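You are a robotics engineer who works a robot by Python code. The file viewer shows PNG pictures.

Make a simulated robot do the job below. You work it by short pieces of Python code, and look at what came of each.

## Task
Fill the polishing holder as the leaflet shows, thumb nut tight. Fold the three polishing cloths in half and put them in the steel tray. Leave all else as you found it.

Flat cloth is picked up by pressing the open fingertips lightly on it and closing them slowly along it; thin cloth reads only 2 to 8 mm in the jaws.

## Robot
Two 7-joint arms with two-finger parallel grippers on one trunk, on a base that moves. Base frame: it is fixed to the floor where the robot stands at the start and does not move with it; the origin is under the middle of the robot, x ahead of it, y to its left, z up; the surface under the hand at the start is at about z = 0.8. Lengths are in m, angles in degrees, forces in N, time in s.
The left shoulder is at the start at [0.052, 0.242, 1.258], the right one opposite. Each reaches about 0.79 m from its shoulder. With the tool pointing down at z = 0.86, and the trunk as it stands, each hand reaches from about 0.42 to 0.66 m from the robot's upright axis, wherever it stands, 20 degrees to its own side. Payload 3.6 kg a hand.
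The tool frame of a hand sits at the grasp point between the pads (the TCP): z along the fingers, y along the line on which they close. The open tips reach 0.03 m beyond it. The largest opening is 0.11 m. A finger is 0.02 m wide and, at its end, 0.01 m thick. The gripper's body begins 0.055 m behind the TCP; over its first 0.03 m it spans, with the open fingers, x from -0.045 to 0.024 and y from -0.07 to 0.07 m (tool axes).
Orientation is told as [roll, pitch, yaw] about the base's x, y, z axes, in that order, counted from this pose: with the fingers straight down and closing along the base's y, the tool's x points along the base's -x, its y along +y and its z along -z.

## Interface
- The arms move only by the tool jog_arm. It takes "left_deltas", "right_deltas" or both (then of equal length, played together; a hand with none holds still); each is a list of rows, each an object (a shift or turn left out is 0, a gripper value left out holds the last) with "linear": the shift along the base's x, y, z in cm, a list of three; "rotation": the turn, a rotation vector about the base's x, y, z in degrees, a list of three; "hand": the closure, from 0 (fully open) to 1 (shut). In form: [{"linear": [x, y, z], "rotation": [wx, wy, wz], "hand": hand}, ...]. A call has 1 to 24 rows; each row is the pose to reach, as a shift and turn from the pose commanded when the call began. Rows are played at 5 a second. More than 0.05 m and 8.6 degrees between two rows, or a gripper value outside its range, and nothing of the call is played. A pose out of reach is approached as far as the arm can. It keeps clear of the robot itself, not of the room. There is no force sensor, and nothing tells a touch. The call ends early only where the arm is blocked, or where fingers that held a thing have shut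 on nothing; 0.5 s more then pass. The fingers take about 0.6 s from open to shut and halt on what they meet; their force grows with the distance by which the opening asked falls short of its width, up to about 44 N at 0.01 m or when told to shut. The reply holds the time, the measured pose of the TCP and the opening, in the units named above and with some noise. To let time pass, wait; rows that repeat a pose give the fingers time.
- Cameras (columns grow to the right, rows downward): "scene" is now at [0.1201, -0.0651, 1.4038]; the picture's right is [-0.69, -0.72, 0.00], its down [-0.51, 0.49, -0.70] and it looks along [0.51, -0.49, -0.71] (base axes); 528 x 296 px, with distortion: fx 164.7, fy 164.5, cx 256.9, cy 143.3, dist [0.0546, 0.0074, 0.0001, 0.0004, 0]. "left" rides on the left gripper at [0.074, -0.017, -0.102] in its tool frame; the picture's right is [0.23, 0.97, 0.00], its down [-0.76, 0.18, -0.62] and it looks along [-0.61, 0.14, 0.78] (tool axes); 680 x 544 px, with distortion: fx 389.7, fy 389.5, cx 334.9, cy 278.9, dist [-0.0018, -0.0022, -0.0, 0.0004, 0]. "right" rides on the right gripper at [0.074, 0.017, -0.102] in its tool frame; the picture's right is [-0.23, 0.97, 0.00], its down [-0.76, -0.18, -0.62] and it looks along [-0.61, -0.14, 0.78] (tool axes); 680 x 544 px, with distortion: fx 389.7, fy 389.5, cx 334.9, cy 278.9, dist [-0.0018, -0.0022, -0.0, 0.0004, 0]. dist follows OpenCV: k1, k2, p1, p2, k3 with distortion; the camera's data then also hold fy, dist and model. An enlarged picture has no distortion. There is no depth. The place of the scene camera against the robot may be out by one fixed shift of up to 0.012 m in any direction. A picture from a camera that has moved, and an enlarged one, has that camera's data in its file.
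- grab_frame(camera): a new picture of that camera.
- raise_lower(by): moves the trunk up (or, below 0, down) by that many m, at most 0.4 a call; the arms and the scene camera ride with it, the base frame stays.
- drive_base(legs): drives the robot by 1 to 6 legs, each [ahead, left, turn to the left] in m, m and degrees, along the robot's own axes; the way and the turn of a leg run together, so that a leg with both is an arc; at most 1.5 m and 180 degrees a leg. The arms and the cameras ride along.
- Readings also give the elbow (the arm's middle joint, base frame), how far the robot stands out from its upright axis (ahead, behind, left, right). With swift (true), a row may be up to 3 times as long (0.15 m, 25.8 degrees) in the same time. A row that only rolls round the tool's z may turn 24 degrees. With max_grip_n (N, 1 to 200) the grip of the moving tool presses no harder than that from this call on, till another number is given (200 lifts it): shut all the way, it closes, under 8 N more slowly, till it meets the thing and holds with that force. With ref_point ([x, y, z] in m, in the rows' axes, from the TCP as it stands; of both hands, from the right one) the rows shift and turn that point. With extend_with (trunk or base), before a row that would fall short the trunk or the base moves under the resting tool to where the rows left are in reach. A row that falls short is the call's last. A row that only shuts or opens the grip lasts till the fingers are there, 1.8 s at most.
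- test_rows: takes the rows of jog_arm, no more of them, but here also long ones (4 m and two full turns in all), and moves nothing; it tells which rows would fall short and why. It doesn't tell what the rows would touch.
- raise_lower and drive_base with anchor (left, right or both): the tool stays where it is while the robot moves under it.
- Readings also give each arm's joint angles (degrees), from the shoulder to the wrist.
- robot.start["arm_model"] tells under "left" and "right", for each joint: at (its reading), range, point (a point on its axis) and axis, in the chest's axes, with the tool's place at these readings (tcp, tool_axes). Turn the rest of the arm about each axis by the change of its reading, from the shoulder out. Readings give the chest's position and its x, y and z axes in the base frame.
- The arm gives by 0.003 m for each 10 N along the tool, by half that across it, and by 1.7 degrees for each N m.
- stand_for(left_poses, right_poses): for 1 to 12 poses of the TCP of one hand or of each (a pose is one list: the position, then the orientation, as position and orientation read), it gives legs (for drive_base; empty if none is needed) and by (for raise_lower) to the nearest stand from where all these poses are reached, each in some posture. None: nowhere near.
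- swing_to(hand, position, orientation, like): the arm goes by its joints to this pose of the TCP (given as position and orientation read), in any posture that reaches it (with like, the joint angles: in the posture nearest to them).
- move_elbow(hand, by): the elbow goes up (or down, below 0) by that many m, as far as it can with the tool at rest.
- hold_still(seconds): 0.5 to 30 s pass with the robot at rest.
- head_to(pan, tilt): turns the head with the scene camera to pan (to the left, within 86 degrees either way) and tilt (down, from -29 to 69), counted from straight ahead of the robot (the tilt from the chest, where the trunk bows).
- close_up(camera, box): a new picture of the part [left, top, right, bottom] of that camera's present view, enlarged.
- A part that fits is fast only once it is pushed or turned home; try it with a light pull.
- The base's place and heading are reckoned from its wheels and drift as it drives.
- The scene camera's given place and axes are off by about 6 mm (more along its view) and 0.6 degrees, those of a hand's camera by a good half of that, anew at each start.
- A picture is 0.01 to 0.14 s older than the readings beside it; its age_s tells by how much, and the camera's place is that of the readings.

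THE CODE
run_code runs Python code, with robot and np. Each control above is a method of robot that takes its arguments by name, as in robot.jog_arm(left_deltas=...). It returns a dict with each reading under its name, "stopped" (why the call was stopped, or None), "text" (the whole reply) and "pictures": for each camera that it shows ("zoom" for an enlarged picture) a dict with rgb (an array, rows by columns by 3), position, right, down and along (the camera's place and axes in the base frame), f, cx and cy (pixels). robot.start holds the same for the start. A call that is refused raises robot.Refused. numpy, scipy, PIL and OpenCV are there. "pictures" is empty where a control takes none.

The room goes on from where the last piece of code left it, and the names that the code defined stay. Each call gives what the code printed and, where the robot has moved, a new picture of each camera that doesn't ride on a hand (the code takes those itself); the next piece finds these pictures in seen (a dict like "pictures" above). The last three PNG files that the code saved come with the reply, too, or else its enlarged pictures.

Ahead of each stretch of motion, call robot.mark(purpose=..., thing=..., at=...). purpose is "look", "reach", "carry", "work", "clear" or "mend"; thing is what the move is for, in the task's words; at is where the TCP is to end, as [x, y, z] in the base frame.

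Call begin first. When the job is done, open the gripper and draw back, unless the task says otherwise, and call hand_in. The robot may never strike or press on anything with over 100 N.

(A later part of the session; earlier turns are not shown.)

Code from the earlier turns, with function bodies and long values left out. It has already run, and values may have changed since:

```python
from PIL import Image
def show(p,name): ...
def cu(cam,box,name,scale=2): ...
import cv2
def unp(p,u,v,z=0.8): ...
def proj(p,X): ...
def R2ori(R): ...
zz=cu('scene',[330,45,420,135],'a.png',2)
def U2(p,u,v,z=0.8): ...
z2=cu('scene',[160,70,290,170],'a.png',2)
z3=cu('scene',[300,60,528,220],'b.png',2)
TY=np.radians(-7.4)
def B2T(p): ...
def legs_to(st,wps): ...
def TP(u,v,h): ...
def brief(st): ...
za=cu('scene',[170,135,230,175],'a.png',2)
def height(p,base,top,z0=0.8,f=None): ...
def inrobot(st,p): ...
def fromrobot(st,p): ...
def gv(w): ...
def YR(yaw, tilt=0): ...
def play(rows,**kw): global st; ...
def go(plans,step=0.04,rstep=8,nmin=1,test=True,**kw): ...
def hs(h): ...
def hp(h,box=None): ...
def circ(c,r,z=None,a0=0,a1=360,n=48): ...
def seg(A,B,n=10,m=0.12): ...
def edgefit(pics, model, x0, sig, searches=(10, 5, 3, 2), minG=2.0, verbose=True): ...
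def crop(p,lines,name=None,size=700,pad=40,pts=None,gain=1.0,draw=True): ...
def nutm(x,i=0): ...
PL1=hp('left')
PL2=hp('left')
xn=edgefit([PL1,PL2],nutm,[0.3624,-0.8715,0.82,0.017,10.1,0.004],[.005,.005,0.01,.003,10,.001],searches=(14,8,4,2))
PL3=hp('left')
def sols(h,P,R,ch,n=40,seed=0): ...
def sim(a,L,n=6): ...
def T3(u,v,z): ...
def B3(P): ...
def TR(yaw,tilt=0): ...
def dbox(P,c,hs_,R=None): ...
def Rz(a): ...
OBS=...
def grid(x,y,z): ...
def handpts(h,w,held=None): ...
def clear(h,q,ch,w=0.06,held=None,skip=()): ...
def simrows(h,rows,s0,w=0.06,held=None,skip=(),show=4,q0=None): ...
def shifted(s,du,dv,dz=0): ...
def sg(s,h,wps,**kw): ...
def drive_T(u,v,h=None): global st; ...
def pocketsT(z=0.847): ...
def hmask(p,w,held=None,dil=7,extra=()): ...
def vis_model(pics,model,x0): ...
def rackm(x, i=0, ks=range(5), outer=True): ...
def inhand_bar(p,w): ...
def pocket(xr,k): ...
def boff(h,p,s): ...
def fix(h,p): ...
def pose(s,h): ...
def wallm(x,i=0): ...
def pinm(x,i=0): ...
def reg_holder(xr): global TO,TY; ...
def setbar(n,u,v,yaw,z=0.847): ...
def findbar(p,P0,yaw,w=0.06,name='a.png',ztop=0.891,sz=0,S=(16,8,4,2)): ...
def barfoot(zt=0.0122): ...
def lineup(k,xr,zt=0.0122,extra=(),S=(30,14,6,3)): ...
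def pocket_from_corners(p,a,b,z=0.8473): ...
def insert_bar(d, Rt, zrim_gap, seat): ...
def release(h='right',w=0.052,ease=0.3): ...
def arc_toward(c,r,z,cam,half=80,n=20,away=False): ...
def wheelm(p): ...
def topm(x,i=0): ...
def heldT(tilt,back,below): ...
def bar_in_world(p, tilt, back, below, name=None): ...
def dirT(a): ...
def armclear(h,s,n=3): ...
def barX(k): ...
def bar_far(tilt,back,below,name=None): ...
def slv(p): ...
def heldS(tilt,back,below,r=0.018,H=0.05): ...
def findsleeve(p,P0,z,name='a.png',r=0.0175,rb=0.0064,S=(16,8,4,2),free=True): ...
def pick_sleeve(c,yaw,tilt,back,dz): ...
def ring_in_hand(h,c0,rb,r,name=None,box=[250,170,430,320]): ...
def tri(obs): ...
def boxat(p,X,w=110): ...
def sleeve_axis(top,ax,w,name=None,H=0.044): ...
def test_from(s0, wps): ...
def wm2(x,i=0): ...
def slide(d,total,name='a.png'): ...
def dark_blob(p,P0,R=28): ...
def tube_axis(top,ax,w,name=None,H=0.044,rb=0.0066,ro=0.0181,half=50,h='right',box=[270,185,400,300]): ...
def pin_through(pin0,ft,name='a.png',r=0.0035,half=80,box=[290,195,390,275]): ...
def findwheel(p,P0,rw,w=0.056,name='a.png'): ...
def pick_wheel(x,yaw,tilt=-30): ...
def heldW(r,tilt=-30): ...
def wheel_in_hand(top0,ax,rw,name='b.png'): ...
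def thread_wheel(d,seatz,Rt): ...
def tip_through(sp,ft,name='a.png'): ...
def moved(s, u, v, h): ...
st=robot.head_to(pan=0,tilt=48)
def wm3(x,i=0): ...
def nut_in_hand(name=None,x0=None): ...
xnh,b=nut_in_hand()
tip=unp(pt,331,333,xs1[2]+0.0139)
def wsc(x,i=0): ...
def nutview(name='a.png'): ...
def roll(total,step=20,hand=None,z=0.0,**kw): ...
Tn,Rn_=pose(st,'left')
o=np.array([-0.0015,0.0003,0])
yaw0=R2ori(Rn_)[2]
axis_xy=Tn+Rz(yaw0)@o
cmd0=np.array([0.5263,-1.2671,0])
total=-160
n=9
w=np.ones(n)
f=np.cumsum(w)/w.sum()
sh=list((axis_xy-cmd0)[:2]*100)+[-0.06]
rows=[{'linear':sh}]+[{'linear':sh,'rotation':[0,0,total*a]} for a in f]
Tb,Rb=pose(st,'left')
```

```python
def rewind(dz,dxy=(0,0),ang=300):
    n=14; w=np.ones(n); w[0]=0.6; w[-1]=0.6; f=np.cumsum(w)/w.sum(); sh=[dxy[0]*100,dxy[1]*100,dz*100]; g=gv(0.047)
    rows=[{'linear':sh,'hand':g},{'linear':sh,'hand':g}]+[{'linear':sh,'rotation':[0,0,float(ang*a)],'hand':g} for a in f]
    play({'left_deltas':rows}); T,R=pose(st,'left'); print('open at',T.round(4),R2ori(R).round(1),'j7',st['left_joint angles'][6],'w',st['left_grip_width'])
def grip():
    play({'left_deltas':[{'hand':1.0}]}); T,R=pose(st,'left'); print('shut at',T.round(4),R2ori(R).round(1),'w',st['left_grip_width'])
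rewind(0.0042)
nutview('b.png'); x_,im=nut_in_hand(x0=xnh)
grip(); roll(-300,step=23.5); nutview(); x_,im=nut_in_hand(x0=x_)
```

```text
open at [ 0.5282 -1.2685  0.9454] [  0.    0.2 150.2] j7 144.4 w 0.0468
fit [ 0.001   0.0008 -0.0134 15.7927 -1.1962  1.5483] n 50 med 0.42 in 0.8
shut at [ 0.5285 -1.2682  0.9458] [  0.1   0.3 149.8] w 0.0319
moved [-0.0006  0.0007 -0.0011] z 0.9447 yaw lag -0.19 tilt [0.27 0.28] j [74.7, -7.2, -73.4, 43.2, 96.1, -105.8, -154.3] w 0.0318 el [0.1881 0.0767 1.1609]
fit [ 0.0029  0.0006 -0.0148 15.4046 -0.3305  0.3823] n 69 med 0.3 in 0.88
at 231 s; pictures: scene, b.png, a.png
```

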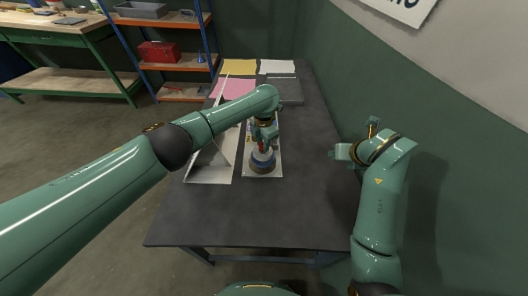

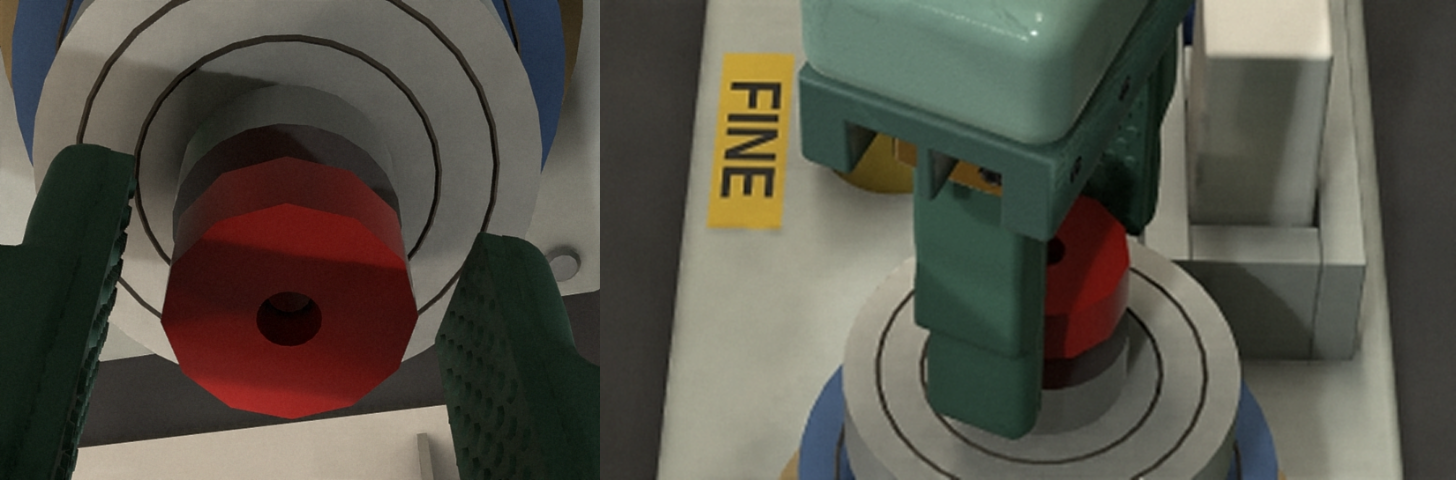

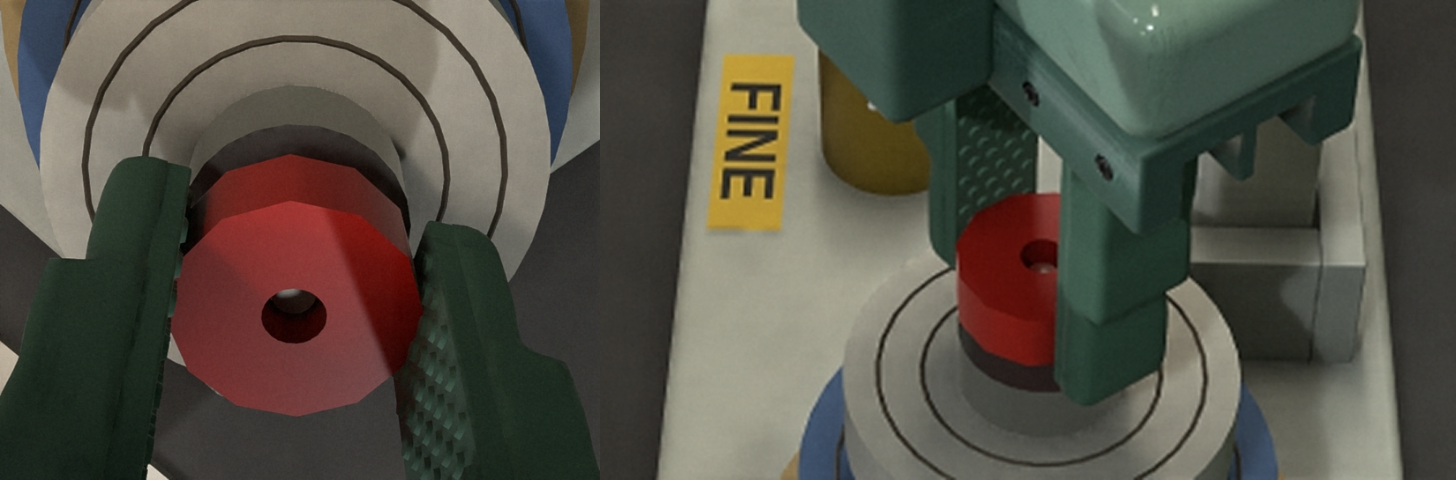

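```python
def stroke(ang=300):
    rewind(-0.00105,ang=ang); grip(); Ta,Ra=pose(st,'left'); roll(-ang,step=23.5); Tb,Rb=pose(st,'left')
    lag=(R2ori(Rb)[2]-R2ori(Ra)[2]+ang+180)%360-180
    return Ta[2]-Tb[2],lag
for k in range(4):
    adv,lag=stroke()
    if abs(lag)>0.9 or adv<0.0005 or st['stopped']: print('change'); break
nutview(); x_,im=nut_in_hand(x0=x_)
```

```text
open at [ 0.5288 -1.268   0.9445] [  0.5   0.2 150. ] j7 143.4 w 0.0468
shut at [ 0.5292 -1.2685  0.9448] [  0.4   0.1 150. ] w 0.0318
moved [-0.0008  0.0014 -0.0011] z 0.9437 yaw lag -0.08 tilt [0.5 0.1] j [74.5, -7.9, -73.0, 41.8, 95.7, -105.7, -154.9] w 0.0318 el [0.1923 0.0764 1.1621]
open at [ 0.5291 -1.2678  0.9433] [  0.3  -0.1 150.2] j7 143.8 w 0.0468
shut at [ 0.529  -1.2685  0.9431] [  0.3   0.1 149.9] w 0.0318
moved [-0.0007  0.0012 -0.001 ] z 0.9421 yaw lag 0.2 tilt [0.42 0.14] j [74.9, -7.5, -74.2, 42.3, 96.6, -105.0, -154.5] w 0.0318 el [0.1901 0.077  1.1608]
open at [ 0.5291 -1.2679  0.9427] [  0.4   0.2 150.2] j7 143.8 w 0.0468
shut at [ 0.5291 -1.2683  0.9426] [  0.4   0.3 149.9] w 0.0318
moved [-0.0013  0.0007 -0.0003] z 0.9423 yaw lag 0.79 tilt [ 0.03 -0.07] j [74.6, -7.8, -73.6, 42.1, 95.7, -105.6, -153.7] w 0.0325 el [0.1913 0.076  1.1611]
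change
fit [ 0.0026  0.0006 -0.0153 23.7726  0.2003  0.7973] n 69 med 0.39 in 0.96
at 255 s; pictures: scene, a.png
```

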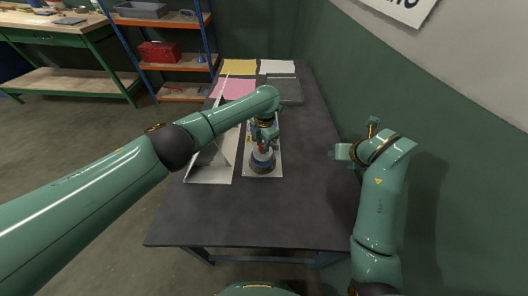

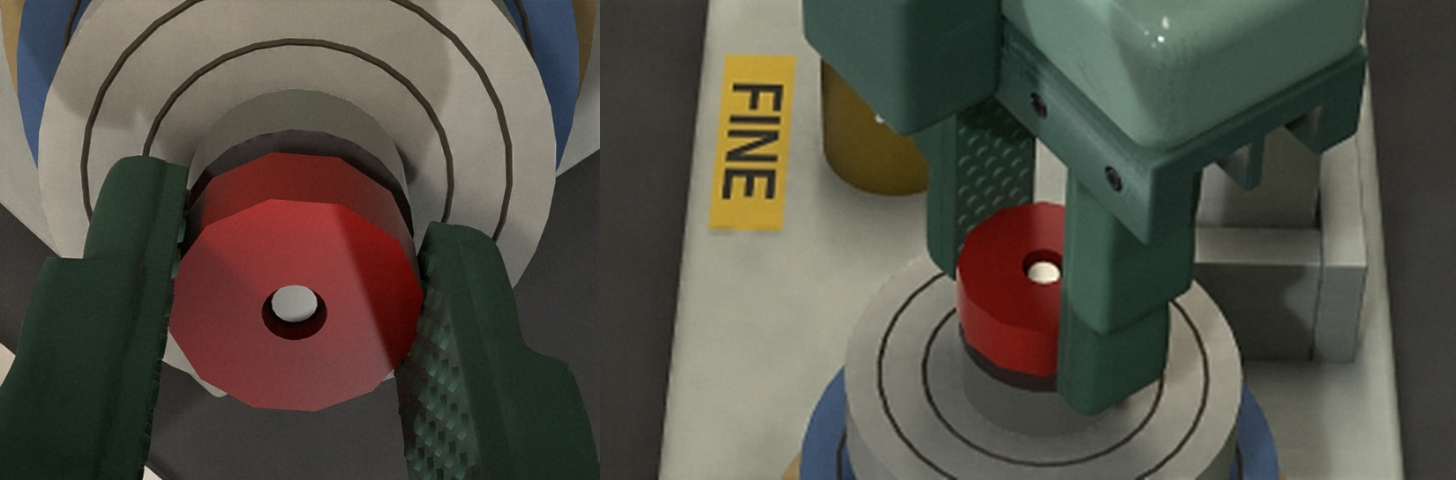

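```python
S=robot.grab_frame(camera='scene')['pictures']['scene']; u,v=proj(S,tip)[0]
zs=robot.close_up(camera='scene',box=[int(u-12),int(v-6),int(u+12),int(v+9)])['pictures']['zoom']; print(zs['f'])
Image.fromarray(cv2.resize(np.clip(zs['rgb']*1.8,0,255).astype(np.uint8),None,fx=2,fy=2,interpolation=cv2.INTER_CUBIC)).save('a.png')
ims=[crop(p_,[circ([0.3622,-0.8727,0.812] if p_ is not zz and p_ is not z2 else [0.355,-0.865,0.81],0.02)],size=480,pad=18,gain=1.8,draw=False) for p_ in (zz,z2,za)]
Image.fromarray(np.hstack(ims)).save('b.png')
A=[fix('left',p_) for p_ in (PL1,PL2,PL3)]
Image.fromarray(np.hstack([np.clip(p_['rgb'][100:450,150:]*1.3,0,255).astype(np.uint8) for p_ in A])).save('c.png')
```

```text
2656.7
at 255 s; pictures: a.png, b.png, c.png
```

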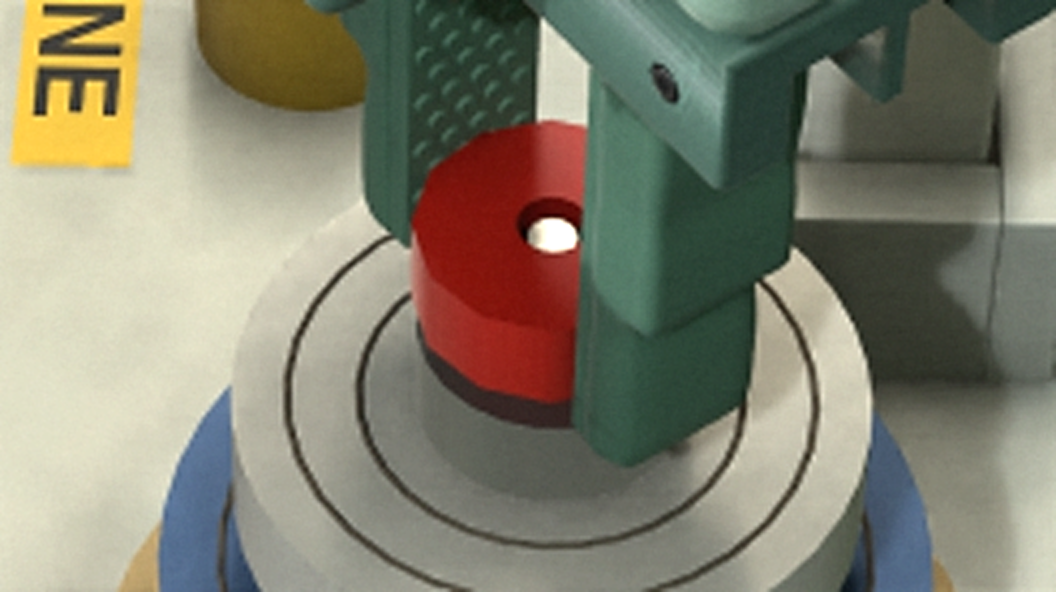

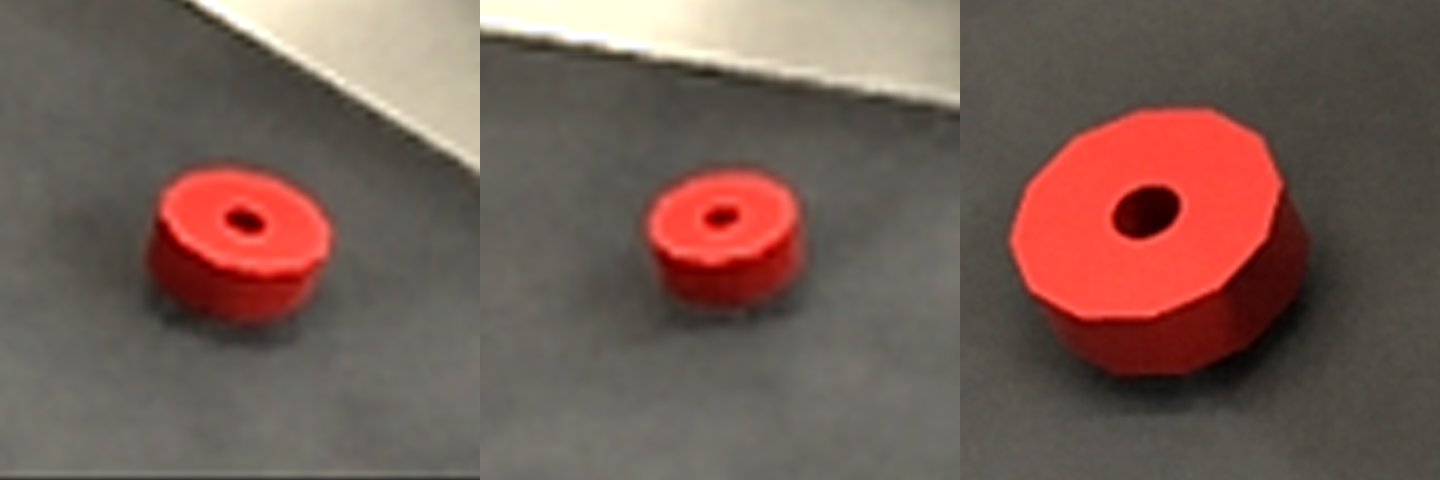

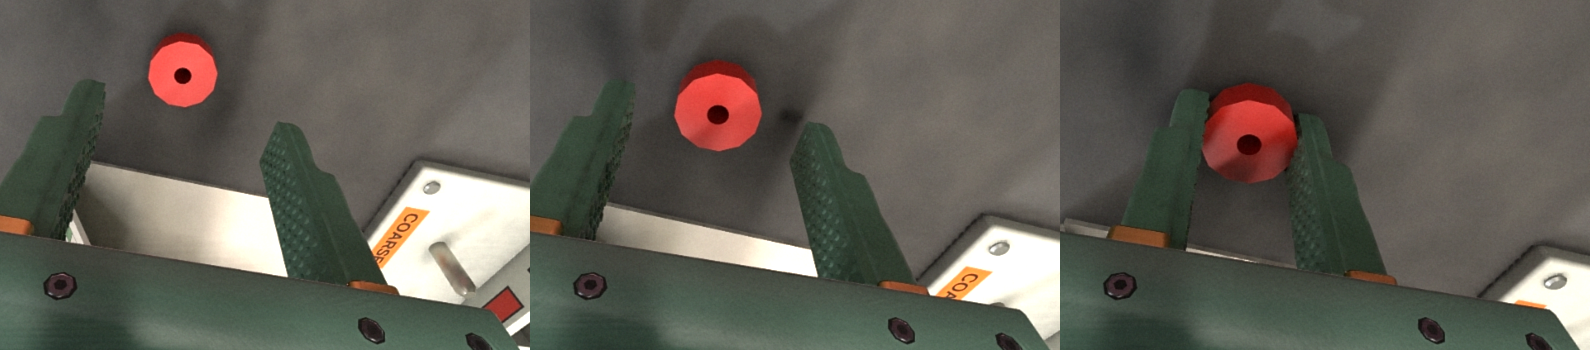

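```python
def lab(x,i=0):
    a=np.radians(x[3]); e=np.array([np.cos(a),np.sin(a),0]); f=np.array([-np.sin(a),np.cos(a),0]); c=np.array(x[:3])
    return [seg(c,c+e*x[4],8,0.15),seg(c,c-f*0.02,8,0.1),seg(c+e*x[4],c+e*x[4]-f*0.02,8,0.1)]
X1=tri([(A[0],(409+150,207+100)),(A[1],(962-530+150,266+100))]); X2=tri([(A[0],(430+150,211+100)),(A[1],(992-530+150,271+100))]); print(X1,X2)
x0=[*X1[:2],0.8145,-7,0.018]; x0[:3]=unp(A[0],559,307,0.8145)
xl=edgefit(A[:2],lab,x0,[.004,.004,.008,3,.003],searches=(6,3,2))
xn2=edgefit(A[:2],nutm,xn,[.005,.005,0.01,.003,10,.001],searches=(4,2))
def footedge(x,i=0):
    a=np.radians(x[2]); e=np.array([np.cos(a),np.sin(a),0]); c=np.array([0.37,x[0],x[1]]); return [seg(c-0.012*e,c+0.03*e,20,0)]
c=U2(A[0],660,558,0.805); print(c)
print(edgefit(A[:2],footedge,[c[1]+(0.37-c[0])*np.tan(np.radians(-7.5)),0.805,-7.5],[.004,.008,2],searches=(8,4,2)))
Image.fromarray(np.hstack([crop(p_,lab(xl),size=400) for p_ in A[:2]])).save('a.png')
```

```text
tri res [array([-2. ,  1.3]), array([ 2.4, -1.2])]
tri res [array([-0.,  0.]), array([ 0., -0.])]
[ 0.5257 -0.9596  0.803 ] [ 0.5352 -0.9537  0.811 ]
fit [ 0.5158 -0.9497  0.8128 -7.6627  0.0177] n 48 med 0.01 in 1.0
fit [ 0.3621 -0.8724  0.8178  0.0174  9.8688  0.0041] n 138 med 0.07 in 1.0
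[ 0.3674 -0.9477  0.805 ]
fit [-0.95    0.8041 -8.4876] n 40 med 0.03 in 1.0
[-0.95    0.8041 -8.4876]
at 255 s; pictures: a.png
```

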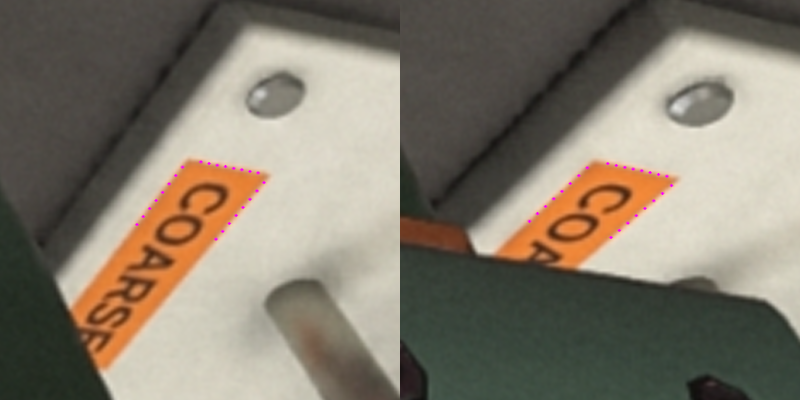

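```python
Ta,Ra=pose(st,'left'); a0=R2ori(Ra)[2]+x_[3]
play({'left_deltas':[{'rotation':[0,0,a]} for a in (-3,-7,-11)]})
Tb,Rb=pose(st,'left'); x2,im=nut_in_hand('b.png',x0=np.r_[x_[:3],x_[3]+10,x_[4:]]); print('hand turned',R2ori(Rb)[2]-R2ori(Ra)[2],'nut turned',R2ori(Rb)[2]+x2[3]-a0,Tb-Ta); hs('left')
```

```text
fit [ 0.003   0.0006 -0.0153 34.7886  0.0067  0.6287] n 71 med 0.29 in 0.9
hand turned -11.068672349940215 nut turned -0.05260748054189435 [ 0.0005  0.0001 -0.0002]
left [0.5282, -1.2679, 0.9423] [0.0, 0.1, -160.4] w 0.0326 q [74.3, -7.7, -73.0, 42.4, 95.2, -105.8, -164.6] el [0.3169, -1.4649, 1.159]
at 256 s; pictures: scene, b.png
```

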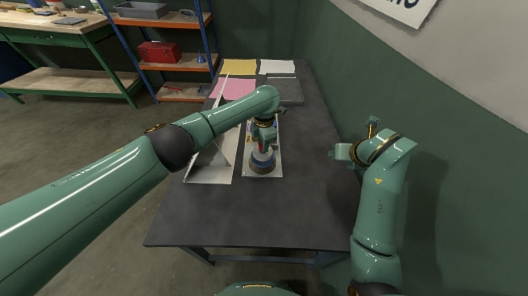

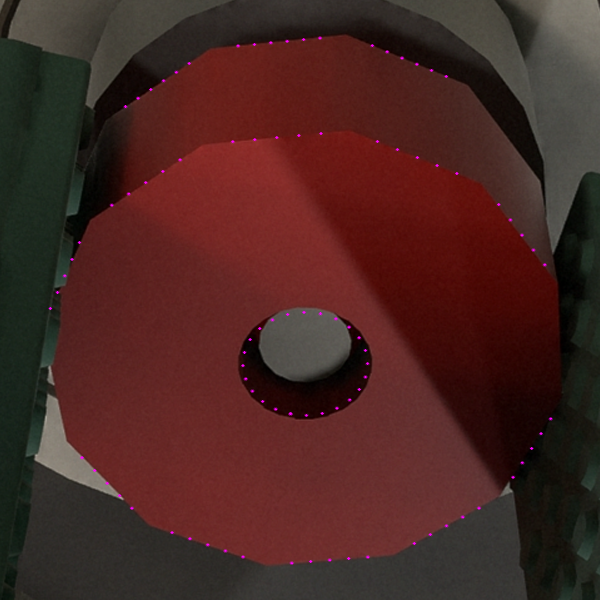

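```python
robot.mark(purpose='clear',thing='thumb nut',at=list(T3(0.36,0.10,1.0)))
play({'left_deltas':[{'hand':gv(0.055)}]})
T,R=pose(st,'left'); y0=R2ori(R)[2]
wp=[(T+[0,0,0.04],YR(y0+10),gv(0.06)),(T3(0.375,0.22,1.01),YR(y0+80)),(T3(0.36,0.10,1.0),YR(y0+165))]
s=sg(st,'left',wp); armclear('left',s)
go({'left':wp},rstep=8.3); hs('left')
S4=robot.grab_frame(camera='scene')['pictures']['scene']
z4=cu('scene',[210,50,310,110],'a.png',2)
z5=cu('scene',[225,95,305,185],'b.png',2)
```

```text
n 22 end q [ 92.  14. -99. 109. 113. -98.  44.] el [0.074 0.095 1.237] margins [78. 16. 48. 35. 48. 48. 11.]
   [(('fing', 'hub'), (0.016, 0)), (('fing', 'spindle'), (0.017, 0)), (('fing', 'ww'), (0.03, 0)), (('fore', 'leaflet'), (0.061, 0))]
   arm [(('cam', 'leaflet'), 0.115), (('fore', 'leaflet'), 0.123), (('wrist', 'leaflet'), 0.129)]
left [0.4874, -1.4568, 0.9997] [0.4, 0.0, 4.2] w 0.0596 q [94.0, 13.4, -101.7, 109.0, 113.1, -94.7, 43.5] el [0.2049, -1.434, 1.2468]
at 261 s; pictures: scene, a.png, b.png
```

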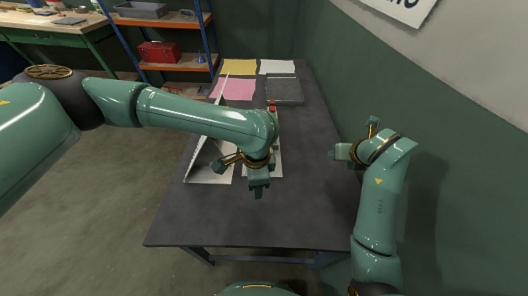

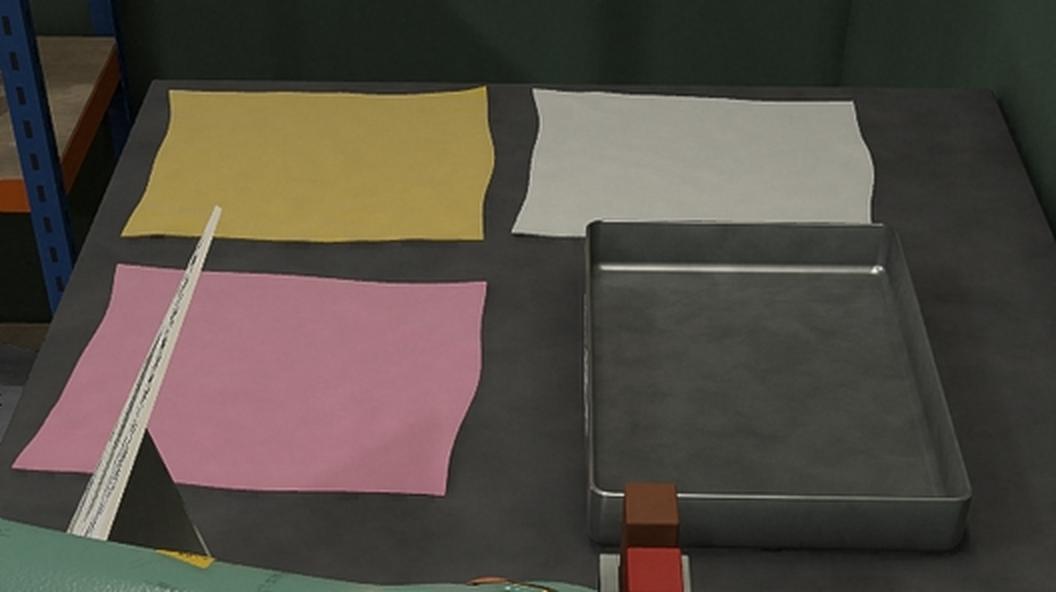

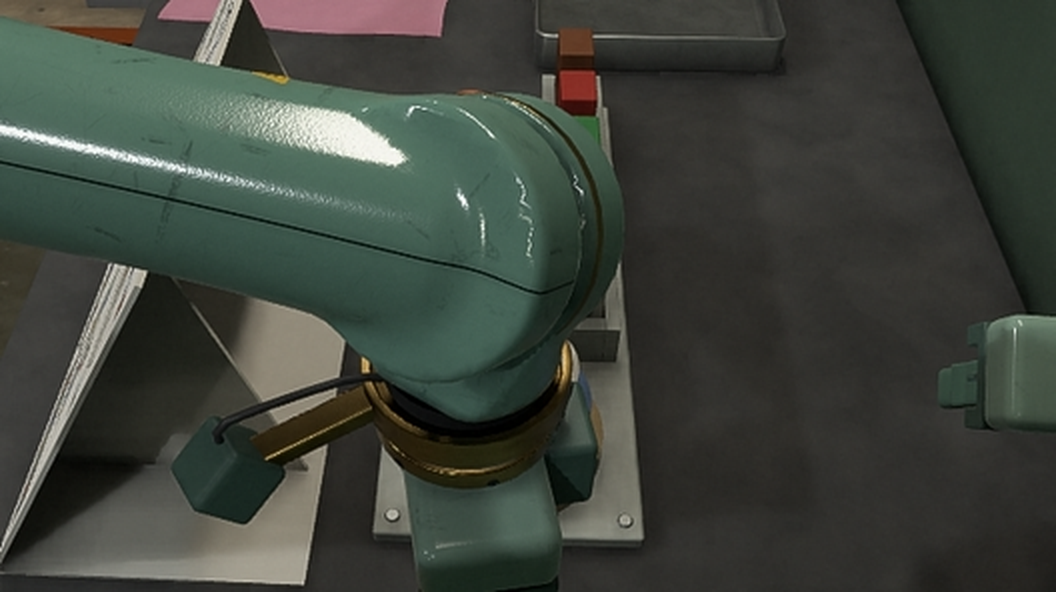

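```python
for n,pts in dict(yel=[(170,91),(487,87),(483,239),(122,236)],white=[(533,89),(853,101),(512,233)],pink=[(118,265),(487,283),(445,495),(12,467)],table=[(153,81),(992,90)]).items():
    print(n,B3(np.array([U2(z4,*q,0.803) for q in pts]))[:,:2].round(3).tolist())
print('tray h',height(z4,(950,549),(957,498),0.803)[1][2])
print('tray',B3(np.array([U2(z4,*q,0.853) for q in [(589,223),(893,226),(972,497),(588,492)]]))[:,:2].round(3).tolist())
zf=cu('scene',[100,20,260,130],'a.png',2)
print([B3(unp(S4,*q,0))[0].round(2) for q in [(162,103),(140,108),(65,247),(14,283)]])
L=legs_to(st,[TP(0.22,-0.53,82),TP(-0.40,-0.42,0)]); print(L)
for a in sim(st['robot x, y, heading'],L,5):
    s2=moved(st,*B2T(a),a[2]-np.degrees(TY))
    print(B2T(a).round(2),round(a[2]-np.degrees(TY)),[(h,B3(s2[h+'_position'])[0,:2].round(2),[(k,round(float(v),3)) for k,v in sorted(clear(h,s2[h+'_joint angles'],s2).items(),key=lambda a:a[1])[:1]]) for h in ('left','right')])
```

```text
yel [[0.061, 1.417], [0.342, 1.429], [0.343, 1.137], [0.063, 1.14]]
white [[0.383, 1.425], [0.665, 1.401], [0.366, 1.147]]
pink [[0.067, 1.092], [0.347, 1.066], [0.324, 0.788], [0.043, 0.817]]
table [[0.042, 1.439], [0.792, 1.426]]
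tray h 0.8385376946225566
tray [[0.421, 1.057], [0.639, 1.055], [0.633, 0.713], [0.411, 0.716]]
[array([-1.01,  1.91,  0.  ]), array([-1.25,  1.78,  0.  ]), array([-0.96,  0.17,  0.  ]), array([-1.09,  0.01,  0.  ])]
[[-0.274385677399346, 0.12969936281691974, -8.700000000000003], [-0.43166119951140436, 0.5342131964463107, -82.0]]
[ 0.34 -0.32] 89 [('left', array([0.35, 0.04]), [(('body', 'leaflet'), 0.124)]), ('right', array([0.62, 0.15]), [(('body', 'wall'), 0.078)])]
[ 0.31 -0.37] 87 [('left', array([ 0.33, -0.01]), [(('body', 'leaflet'), 0.153)]), ('right', array([0.61, 0.09]), [(('body', 'wall'), 0.093)])]
[ 0.28 -0.43] 85 [('left', array([ 0.31, -0.06]), [(('fing', 'table'), 0.171)]), ('right', array([0.59, 0.02]), [(('body', 'wall'), 0.109)])]
[ 0.25 -0.48] 84 [('left', array([ 0.29, -0.12]), [(('fing', 'table'), 0.181)]), ('right', array([ 0.58, -0.04]), [(('body', 'wall'), 0.127)])]
[ 0.22 -0.53] 82 [('left', array([ 0.27, -0.17]), [(('fing', 'table'), 0.205)]), ('right', array([ 0.56, -0.1 ]), [(('body', 'wall'), 0.147)])]
[ 0.09 -0.58] 66 [('left', array([ 0.24, -0.25]), [(('fing', 'table'), 0.259)]), ('right', array([ 0.54, -0.27]), [(('body', 'wall'), 0.177)])]
[-0.04 -0.6 ] 49 [('left', array([ 0.19, -0.32]), [(('fing', 'table'), 0.317)]), ('right', array([ 0.47, -0.42]), [(('fing', 'wall'), 0.252)])]
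[-0.18 -0.57] 33 [('left', array([ 0.13, -0.38]), [(('fing', 'table'), 0.368)]), ('right', array([ 0.37, -0.55]), [(('fing', 'wall'), 0.363)])]
[-0.3  -0.51] 16 [('left', array([ 0.05, -0.41]), [(('upper', 'leaflet'), 0.382)]), ('right', array([ 0.23, -0.64]), [(('fing', 'wall'), 0.51)])]
[-0.4  -0.42] 0 [('left', array([-0.04, -0.42]), [(('upper', 'leaflet'), 0.383)]), ('right', array([ 0.07, -0.69]), [(('body', 'table'), 0.634)])]
at 261 s; pictures: a.png
```

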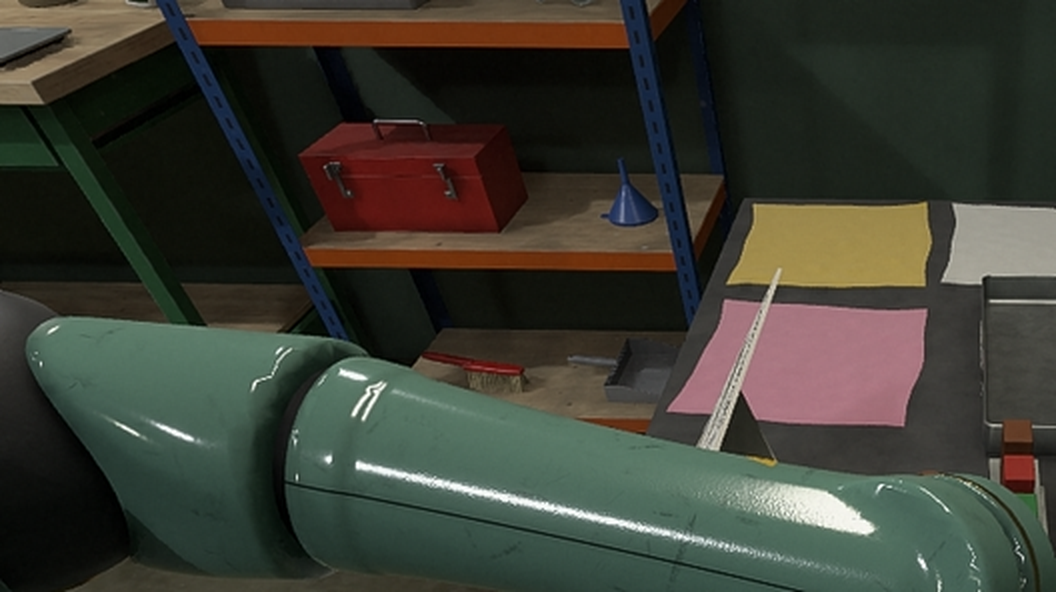

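```python
zf=cu('scene',[0,220,130,296],'a.png',2)
for z_ in (0,0.1,0.2): print(z_,B3(unp(S4,63,265,z_))[0].round(2))
print(height(z3,(397,397),(416,341),0.0))
```

```text
0 [-0.89  0.07  0.  ]
0.1 [-0.8   0.06  0.1 ]
0.2 [-0.71  0.05  0.2 ]
(array([-0.8548, -1.7201,  0.    ]), array([-0.846 , -1.7251,  0.2312]))
at 261 s; pictures: a.png
```

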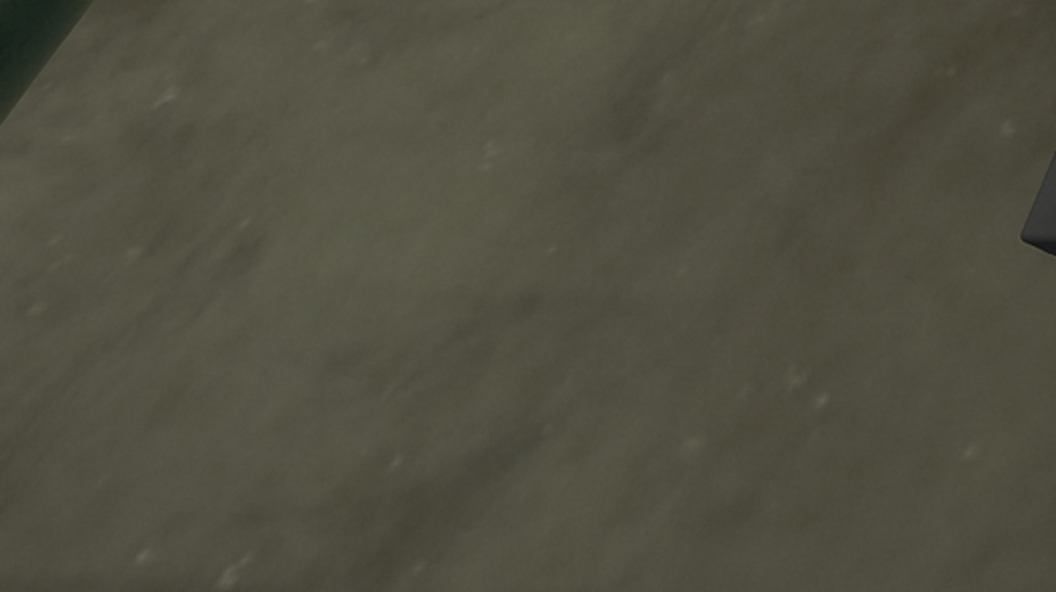

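```python
robot.mark(purpose='reach',thing='pink polishing cloth',at=list(T3(0.17,0.82,0.9)))
st=robot.drive_base(legs=L); print(st['stopped'],B2T(st['robot x, y, heading']),st['robot x, y, heading'][2]-np.degrees(TY))
hd=st['robot x, y, heading'][2]
Pg=fromrobot(st,[0.40,-0.17,1.0]); Rg=YR(hd+80)
S=sols('right',Pg,Rg,st,60)
for q,pts in sorted(S,key=lambda a:a[0][2]):
    if q[5]<0: print(q.round(0),inrobot(st,pts[3]).round(2))
hs('left'); hs('right')
```

```text
None [-0.4016 -0.422 ] -0.7000000000000002
[ 125.   28. -141.  118.  116.  -56.    9.] [ 0.31 -0.37  1.38]
[ 107.   40. -118.  118.  112.  -81.   19.] [ 0.31 -0.42  1.3 ]
[  87.   44.  -94.  118.  112. -102.   26.] [ 0.3  -0.44  1.22]
[  80.   44.  -86.  118.  113. -109.   28.] [ 0.29 -0.44  1.2 ]
[  78.   44.  -82.  118.  113. -112.   29.] [ 0.29 -0.44  1.19]
[  76.   44.  -81.  118.  113. -113.   30.] [ 0.29 -0.44  1.18]
[  63.   40.  -64.  118.  117. -130.   36.] [ 0.27 -0.42  1.13]
[  56.   38.  -56.  118.  120. -140.   41.] [ 0.27 -0.41  1.11]
[  49.   33.  -48.  118.  127. -156.   50.] [ 0.26 -0.4   1.08]
[  47.   32.  -45.  118.  132. -164.   56.] [ 0.25 -0.39  1.07]
[  47.   32.  -45.  118.  132. -164.   56.] [ 0.25 -0.39  1.07]
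[  47.   32.  -45.  118.  132. -164.   56.] [ 0.25 -0.39  1.07]
[  47.   32.  -45.  118.  132. -164.   56.] [ 0.25 -0.39  1.07]
[  47.   32.  -45.  118.  132. -164.   56.] [ 0.25 -0.39  1.07]
[-66. 144.  53. 118. 113. -72.  16.] [ 0.31 -0.41  1.33]
left [0.0432, -1.9426, 0.9995] [0.3, 0.0, -87.3] w 0.0596 q [94.0, 13.4, -101.7, 109.0, 113.2, -94.8, 43.3] el [0.0722, -1.66, 1.247]
right [0.1227, -2.2287, 0.9798] [-0.1, 35.9, 169.0] w 0.0539 q [15.0, -4.0, 7.0, 124.3, 135.3, 120.7, -45.7] el [-0.208, -2.1441, 0.9569]
at 268 s; pictures: scene
```

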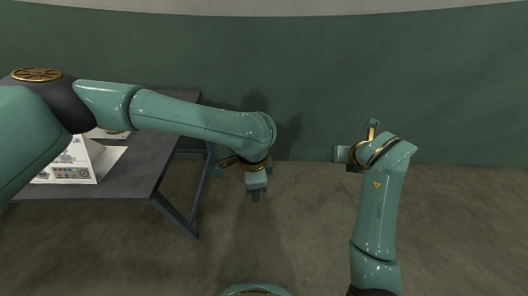

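```python
st=robot.swing_to(hand='right',position=[float(v) for v in fromrobot(st,[0.40,-0.24,1.0])],orientation=[0,0,hd+85],like=[75,45,-80,118,112,-113,35]); print(st['stopped']); hs('right'); print(inrobot(st,st['right_elbow']))
L=legs_to(st,[TP(-0.39,0.62,-1),TP(-0.33,0.96,-1.5)])
for a in sim(st['robot x, y, heading'],L,5):
    s2=moved(st,*B2T(a),a[2]-np.degrees(TY))
    print(B2T(a).round(2),[(h,[(k,round(float(v),3)) for k,v in sorted(clear(h,s2[h+'_joint angles'],s2).items(),key=lambda a:a[1])[:1]]) for h in ('left','right')])
```

```text
None
right [0.0552, -2.1876, 1.0003] [0.1, -0.3, 79.1] w 0.0539 q [69.7, 55.0, -72.8, 119.3, 113.5, -114.2, 14.5] el [-0.1301, -2.4102, 1.1801]
[ 0.2391 -0.4809  1.1801]
[-0.4  -0.21] [('left', [(('fing', 'table'), 0.253)]), ('right', [(('fing', 'table'), 0.465)])]
[-0.4  -0.01] [('left', [(('fing', 'table'), 0.171)]), ('right', [(('fing', 'table'), 0.282)])]
[-0.4  0.2] [('left', [(('fing', 'prop'), 0.106)]), ('right', [(('fing', 'table'), 0.172)])]
[-0.39  0.41] [('left', [(('fing', 'prop'), 0.09)]), ('right', [(('fing', 'leaflet'), 0.095)])]
[-0.39  0.62] [('left', [(('fing', 'prop'), 0.119)]), ('right', [(('fing', 'prop'), 0.057)])]
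[-0.38  0.69] [('left', [(('body', 'leaflet'), 0.129)]), ('right', [(('fing', 'prop'), 0.048)])]
[-0.37  0.76] [('left', [(('body', 'leaflet'), 0.155)]), ('right', [(('fing', 'prop'), 0.039)])]
[-0.35  0.82] [('left', [(('fing', 'table'), 0.171)]), ('right', [(('fing', 'prop'), 0.045)])]
[-0.34  0.89] [('left', [(('fing', 'table'), 0.171)]), ('right', [(('fing', 'leaflet'), 0.058)])]
[-0.33  0.96] [('left', [(('fing', 'table'), 0.17)]), ('right', [(('body', 'leaflet'), 0.091)])]
at 273 s; pictures: scene
```

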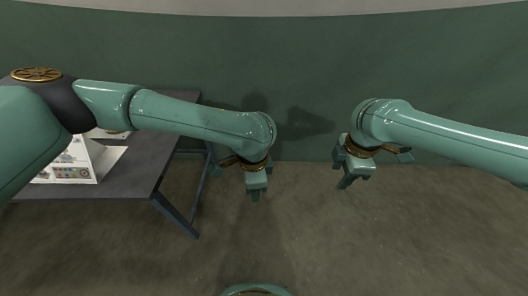

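```python
OBS['prop']=((0.175,0.396,0.84),(0.04,0.135,0.04),None)
L=legs_to(st,[TP(-0.39,0.75,-1),TP(-0.33,0.97,-1.5)])
st=robot.drive_base(legs=L); print(st['stopped'],B2T(st['robot x, y, heading']),st['robot x, y, heading'][2]-np.degrees(TY))
S5=robot.grab_frame(camera='scene')['pictures']['scene']
z5=cu('scene',[110,50,400,215],'a.png',2)
Image.fromarray(np.hstack([hp('left')['rgb'],hp('right')['rgb']])).save('b.png')
```

```text
None [-0.3105  0.9507] -2.8999999999999995
at 281 s; pictures: scene, a.png, b.png
```

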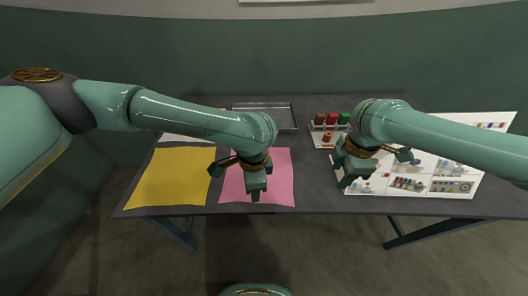

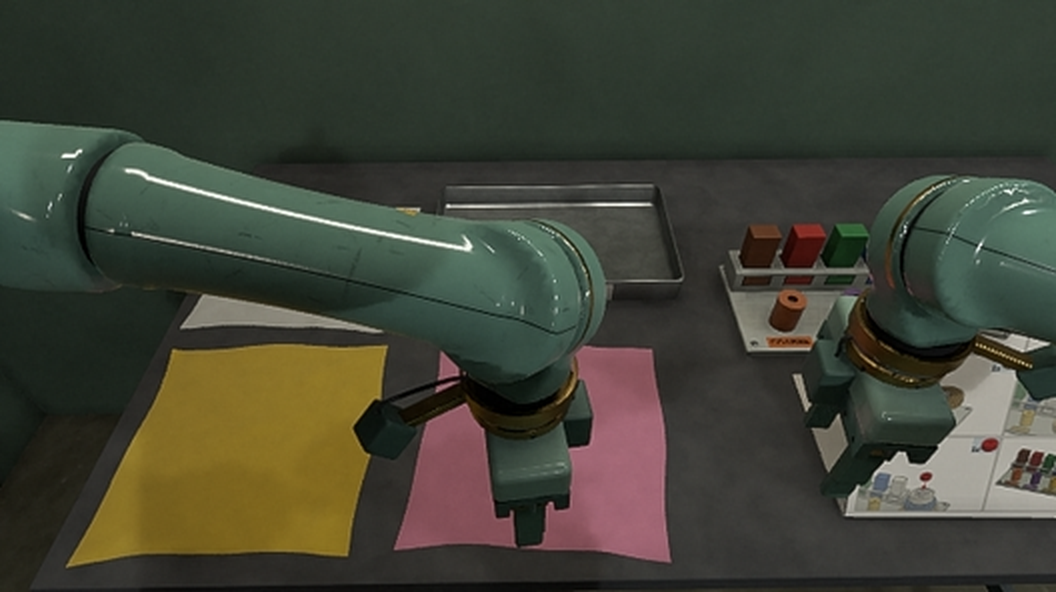

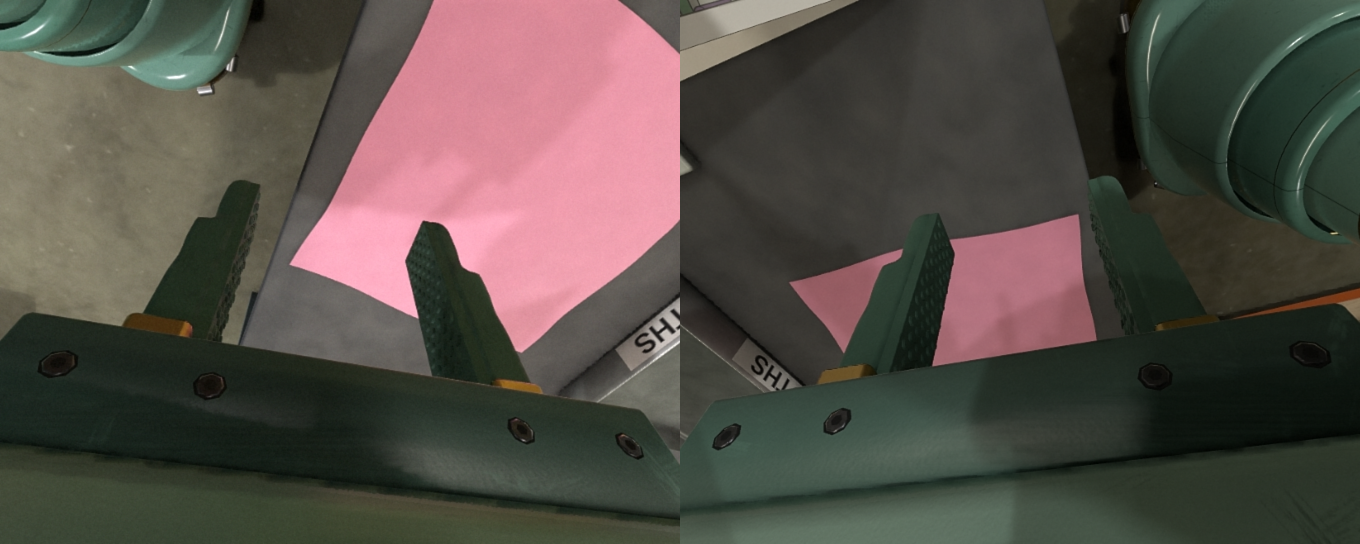

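```python
S6=robot.grab_frame(camera='scene')
p=S6['pictures']['scene']
from PIL import Image
Image.fromarray(p['rgb']).resize((1584,888),Image.LANCZOS).save('s6.png')
print(S6['text'])
```

```text
taken
at 281 s; pictures: s6.png
```

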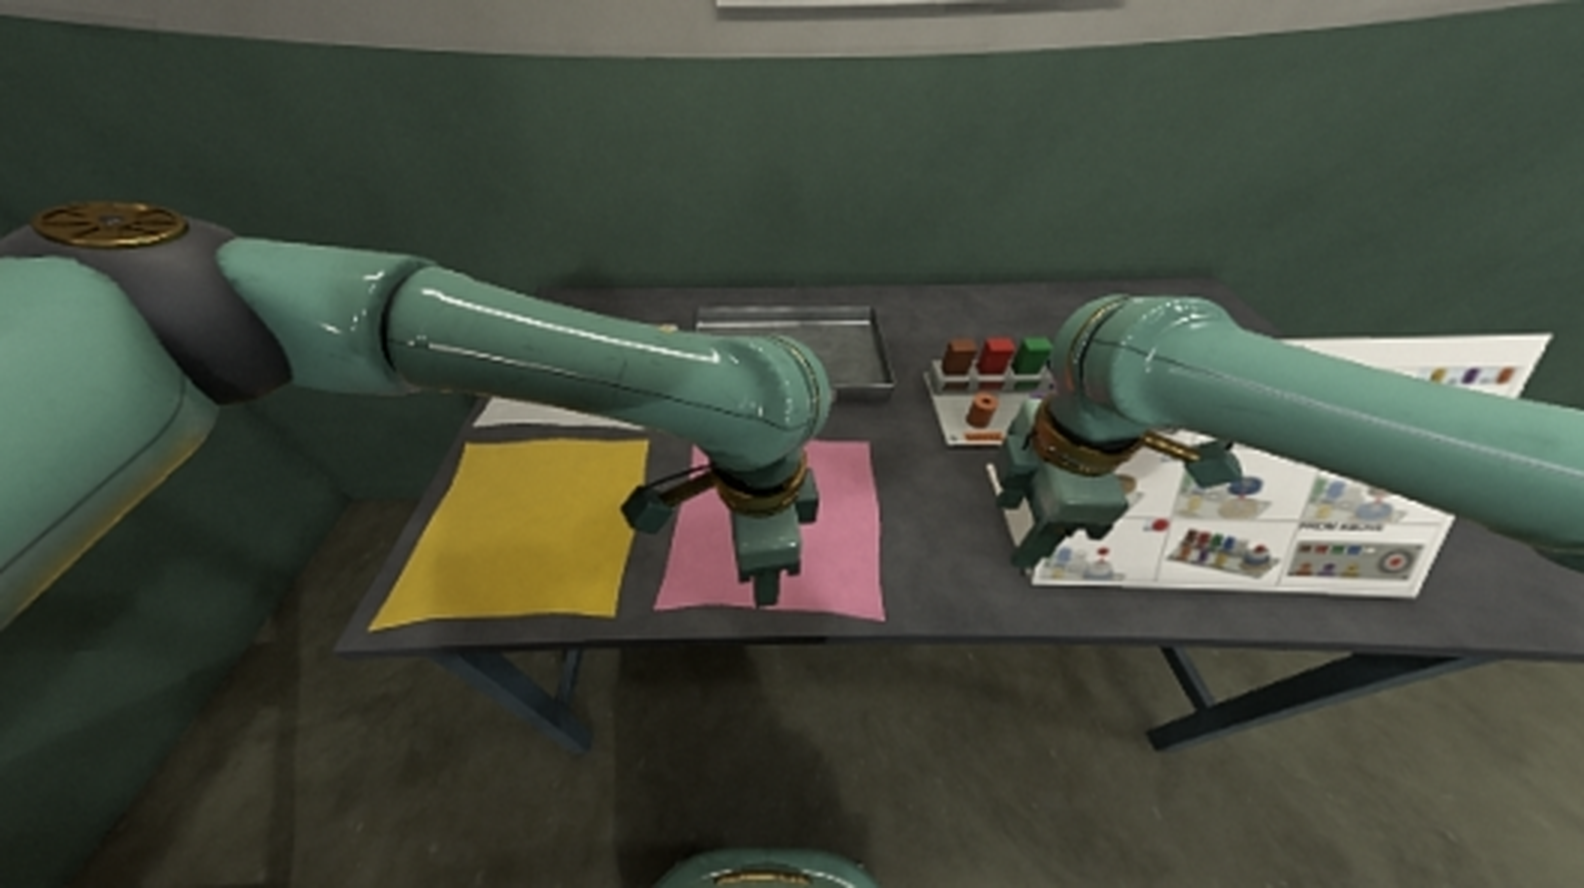

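```python
brief(st)
pl=hp('left'); pr=hp('right')
show(pl,'pl.png'); show(pr,'pr.png')
for n,(u,v) in dict(pnl=(394,549),pnr=(671,562),pfr=(652,349),pfl=(441,352),ynl=(67,566),ynr=(349,556),yfr=(387,346),yfl=(172,350),wnl=(180,329),leaf=(844,516)).items():
    print(n,B3(U2(z5,u,v,0.803))[0].round(4))
for n,(u,v) in dict(tfl=(443,185),tfr=(658,183),tnr=(684,280)).items():
    print(n,B3(U2(z5,u,v,0.84))[0].round(4))
zt=cu('scene',[200,85,330,158],'zt.png',2)
print(OBS)
```

```text
stopped None
clock 280.9
left_position [0.2572, -0.5983, 0.9999]
left_orientation [0.3, 0.0, -89.5]
left_grip_width 0.0596
left_joint angles [94.0, 13.4, -101.6, 109.0, 113.2, -94.8, 43.3]
left_elbow [0.2969, -0.3161, 1.2469]
right_position [0.2607, -0.8444, 0.9996]
right_orientation [0.1, 0.1, 76.9]
right_grip_width 0.0539
right_joint angles [70.0, 54.7, -73.1, 119.2, 113.6, -114.6, 14.9]
right_elbow [0.068, -1.058, 1.1812]
robot x, y, heading [-0.1034, -0.5484, -8.1]
stands out [0.46, 0.32, 0.34, 0.55]
chest position [-0.0694, -0.5549, 1.2606]
pnl [0.0874 1.0724 0.803 ]
pnr [0.0594 0.794  0.803 ]
pfr [0.3392 0.7614 0.803 ]
pfl [0.3489 1.0385 0.803 ]
ynl [0.0873 1.3967 0.803 ]
ynr [0.0826 1.117  0.803 ]
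yfr [0.3632 1.1104 0.803 ]
yfl [0.3714 1.3923 0.803 ]
wnl [0.4091 1.3947 0.803 ]
leaf [0.0979 0.6018 0.803 ]
tfl [0.6756 1.048  0.84  ]
tfr [0.6621 0.6972 0.84  ]
tnr [0.4295 0.7058 0.84  ]
{'leaflet': ((0.133, 0.396, 0.933), (0.003, 0.213, 0.153), array([[ 0.866,  0.   ,  0.5  ],
       [ 0.   ,  1.   ,  0.   ],
       [-0.5  ,  0.   ,  0.866]])), 'prop': ((0.175, 0.396, 0.84), (0.04, 0.135, 0.04), None), 'wall': ((1.27, 0.5, 1), (0.5, 3, 2), None), 'table': ((0.378, 0.705, 0.785), (0.378, 0.72, 0.018), None), 'rack': ((0.422, 0.512, 0.825), (0.026, 0.15, 0.022), None), 'spindle': ((0.369, 0.29, 0.87), (0.0055, 0.0055, 0.055), None), 'pins': ((0.338, 0.515, 0.83), (0.005, 0.09, 0.022), None), 'brown': ((0.422, 0.6304000000000001, 0.858), (0.019, 0.014, 0.044), array([[ 0., -1.,  0.],
       [ 1.,  0.,  0.],
       [ 0.,  0.,  1.]])), 'red': ((0.422, 0.5718000000000001, 0.858), (0.019, 0.014, 0.044), array([[ 0., -1.,  0.],
       [ 1.,  0.,  0.],
       [ 0.,  0.,  1.]])), 'white': ((0.422, 0.396, 0.857), (0.019, 0.014, 0.044), array([[ 0., -1.,  0.],
       [ 1.,  0.,  0.],
       [ 0.,  0.,  1.]])), 'green': ((0.422, 0.5132, 0.858), (0.019, 0.014, 0.044), array([[ 0., -1.,  0.],
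       [ 1.,  0.,  0.],
       [ 0.,  0.,  1.]])), 'orange': ((0.336, 0.6, 0.837), (0.018, 0.018, 0.023), None), 'yellow': ((0.335, 0.43, 0.837), (0.018, 0.018, 0.023), None), 'purple': ((0.335, 0.515, 0.837), (0.018, 0.018, 0.023), None), 'tan': ((0.369, 0.29, 0.824), (0.058, 0.058, 0.009), None), 'bw': ((0.369, 0.29, 0.856), (0.048, 0.048, 0.009), None), 'ww': ((0.369, 0.29, 0.889), (0.04, 0.04, 0.009), None), 'blue': ((0.422, 0.4546, 0.857), (0.019, 0.014, 0.044), array([[ 0., -1.,  0.],
       [ 1.,  0.,  0.],
       [ 0.,  0.,  1.]])), 'hub': ((0.369, 0.29, 0.9), (0.017, 0.017, 0.013), None)}
at 281 s; pictures: pl.png, pr.png, zt.png
```

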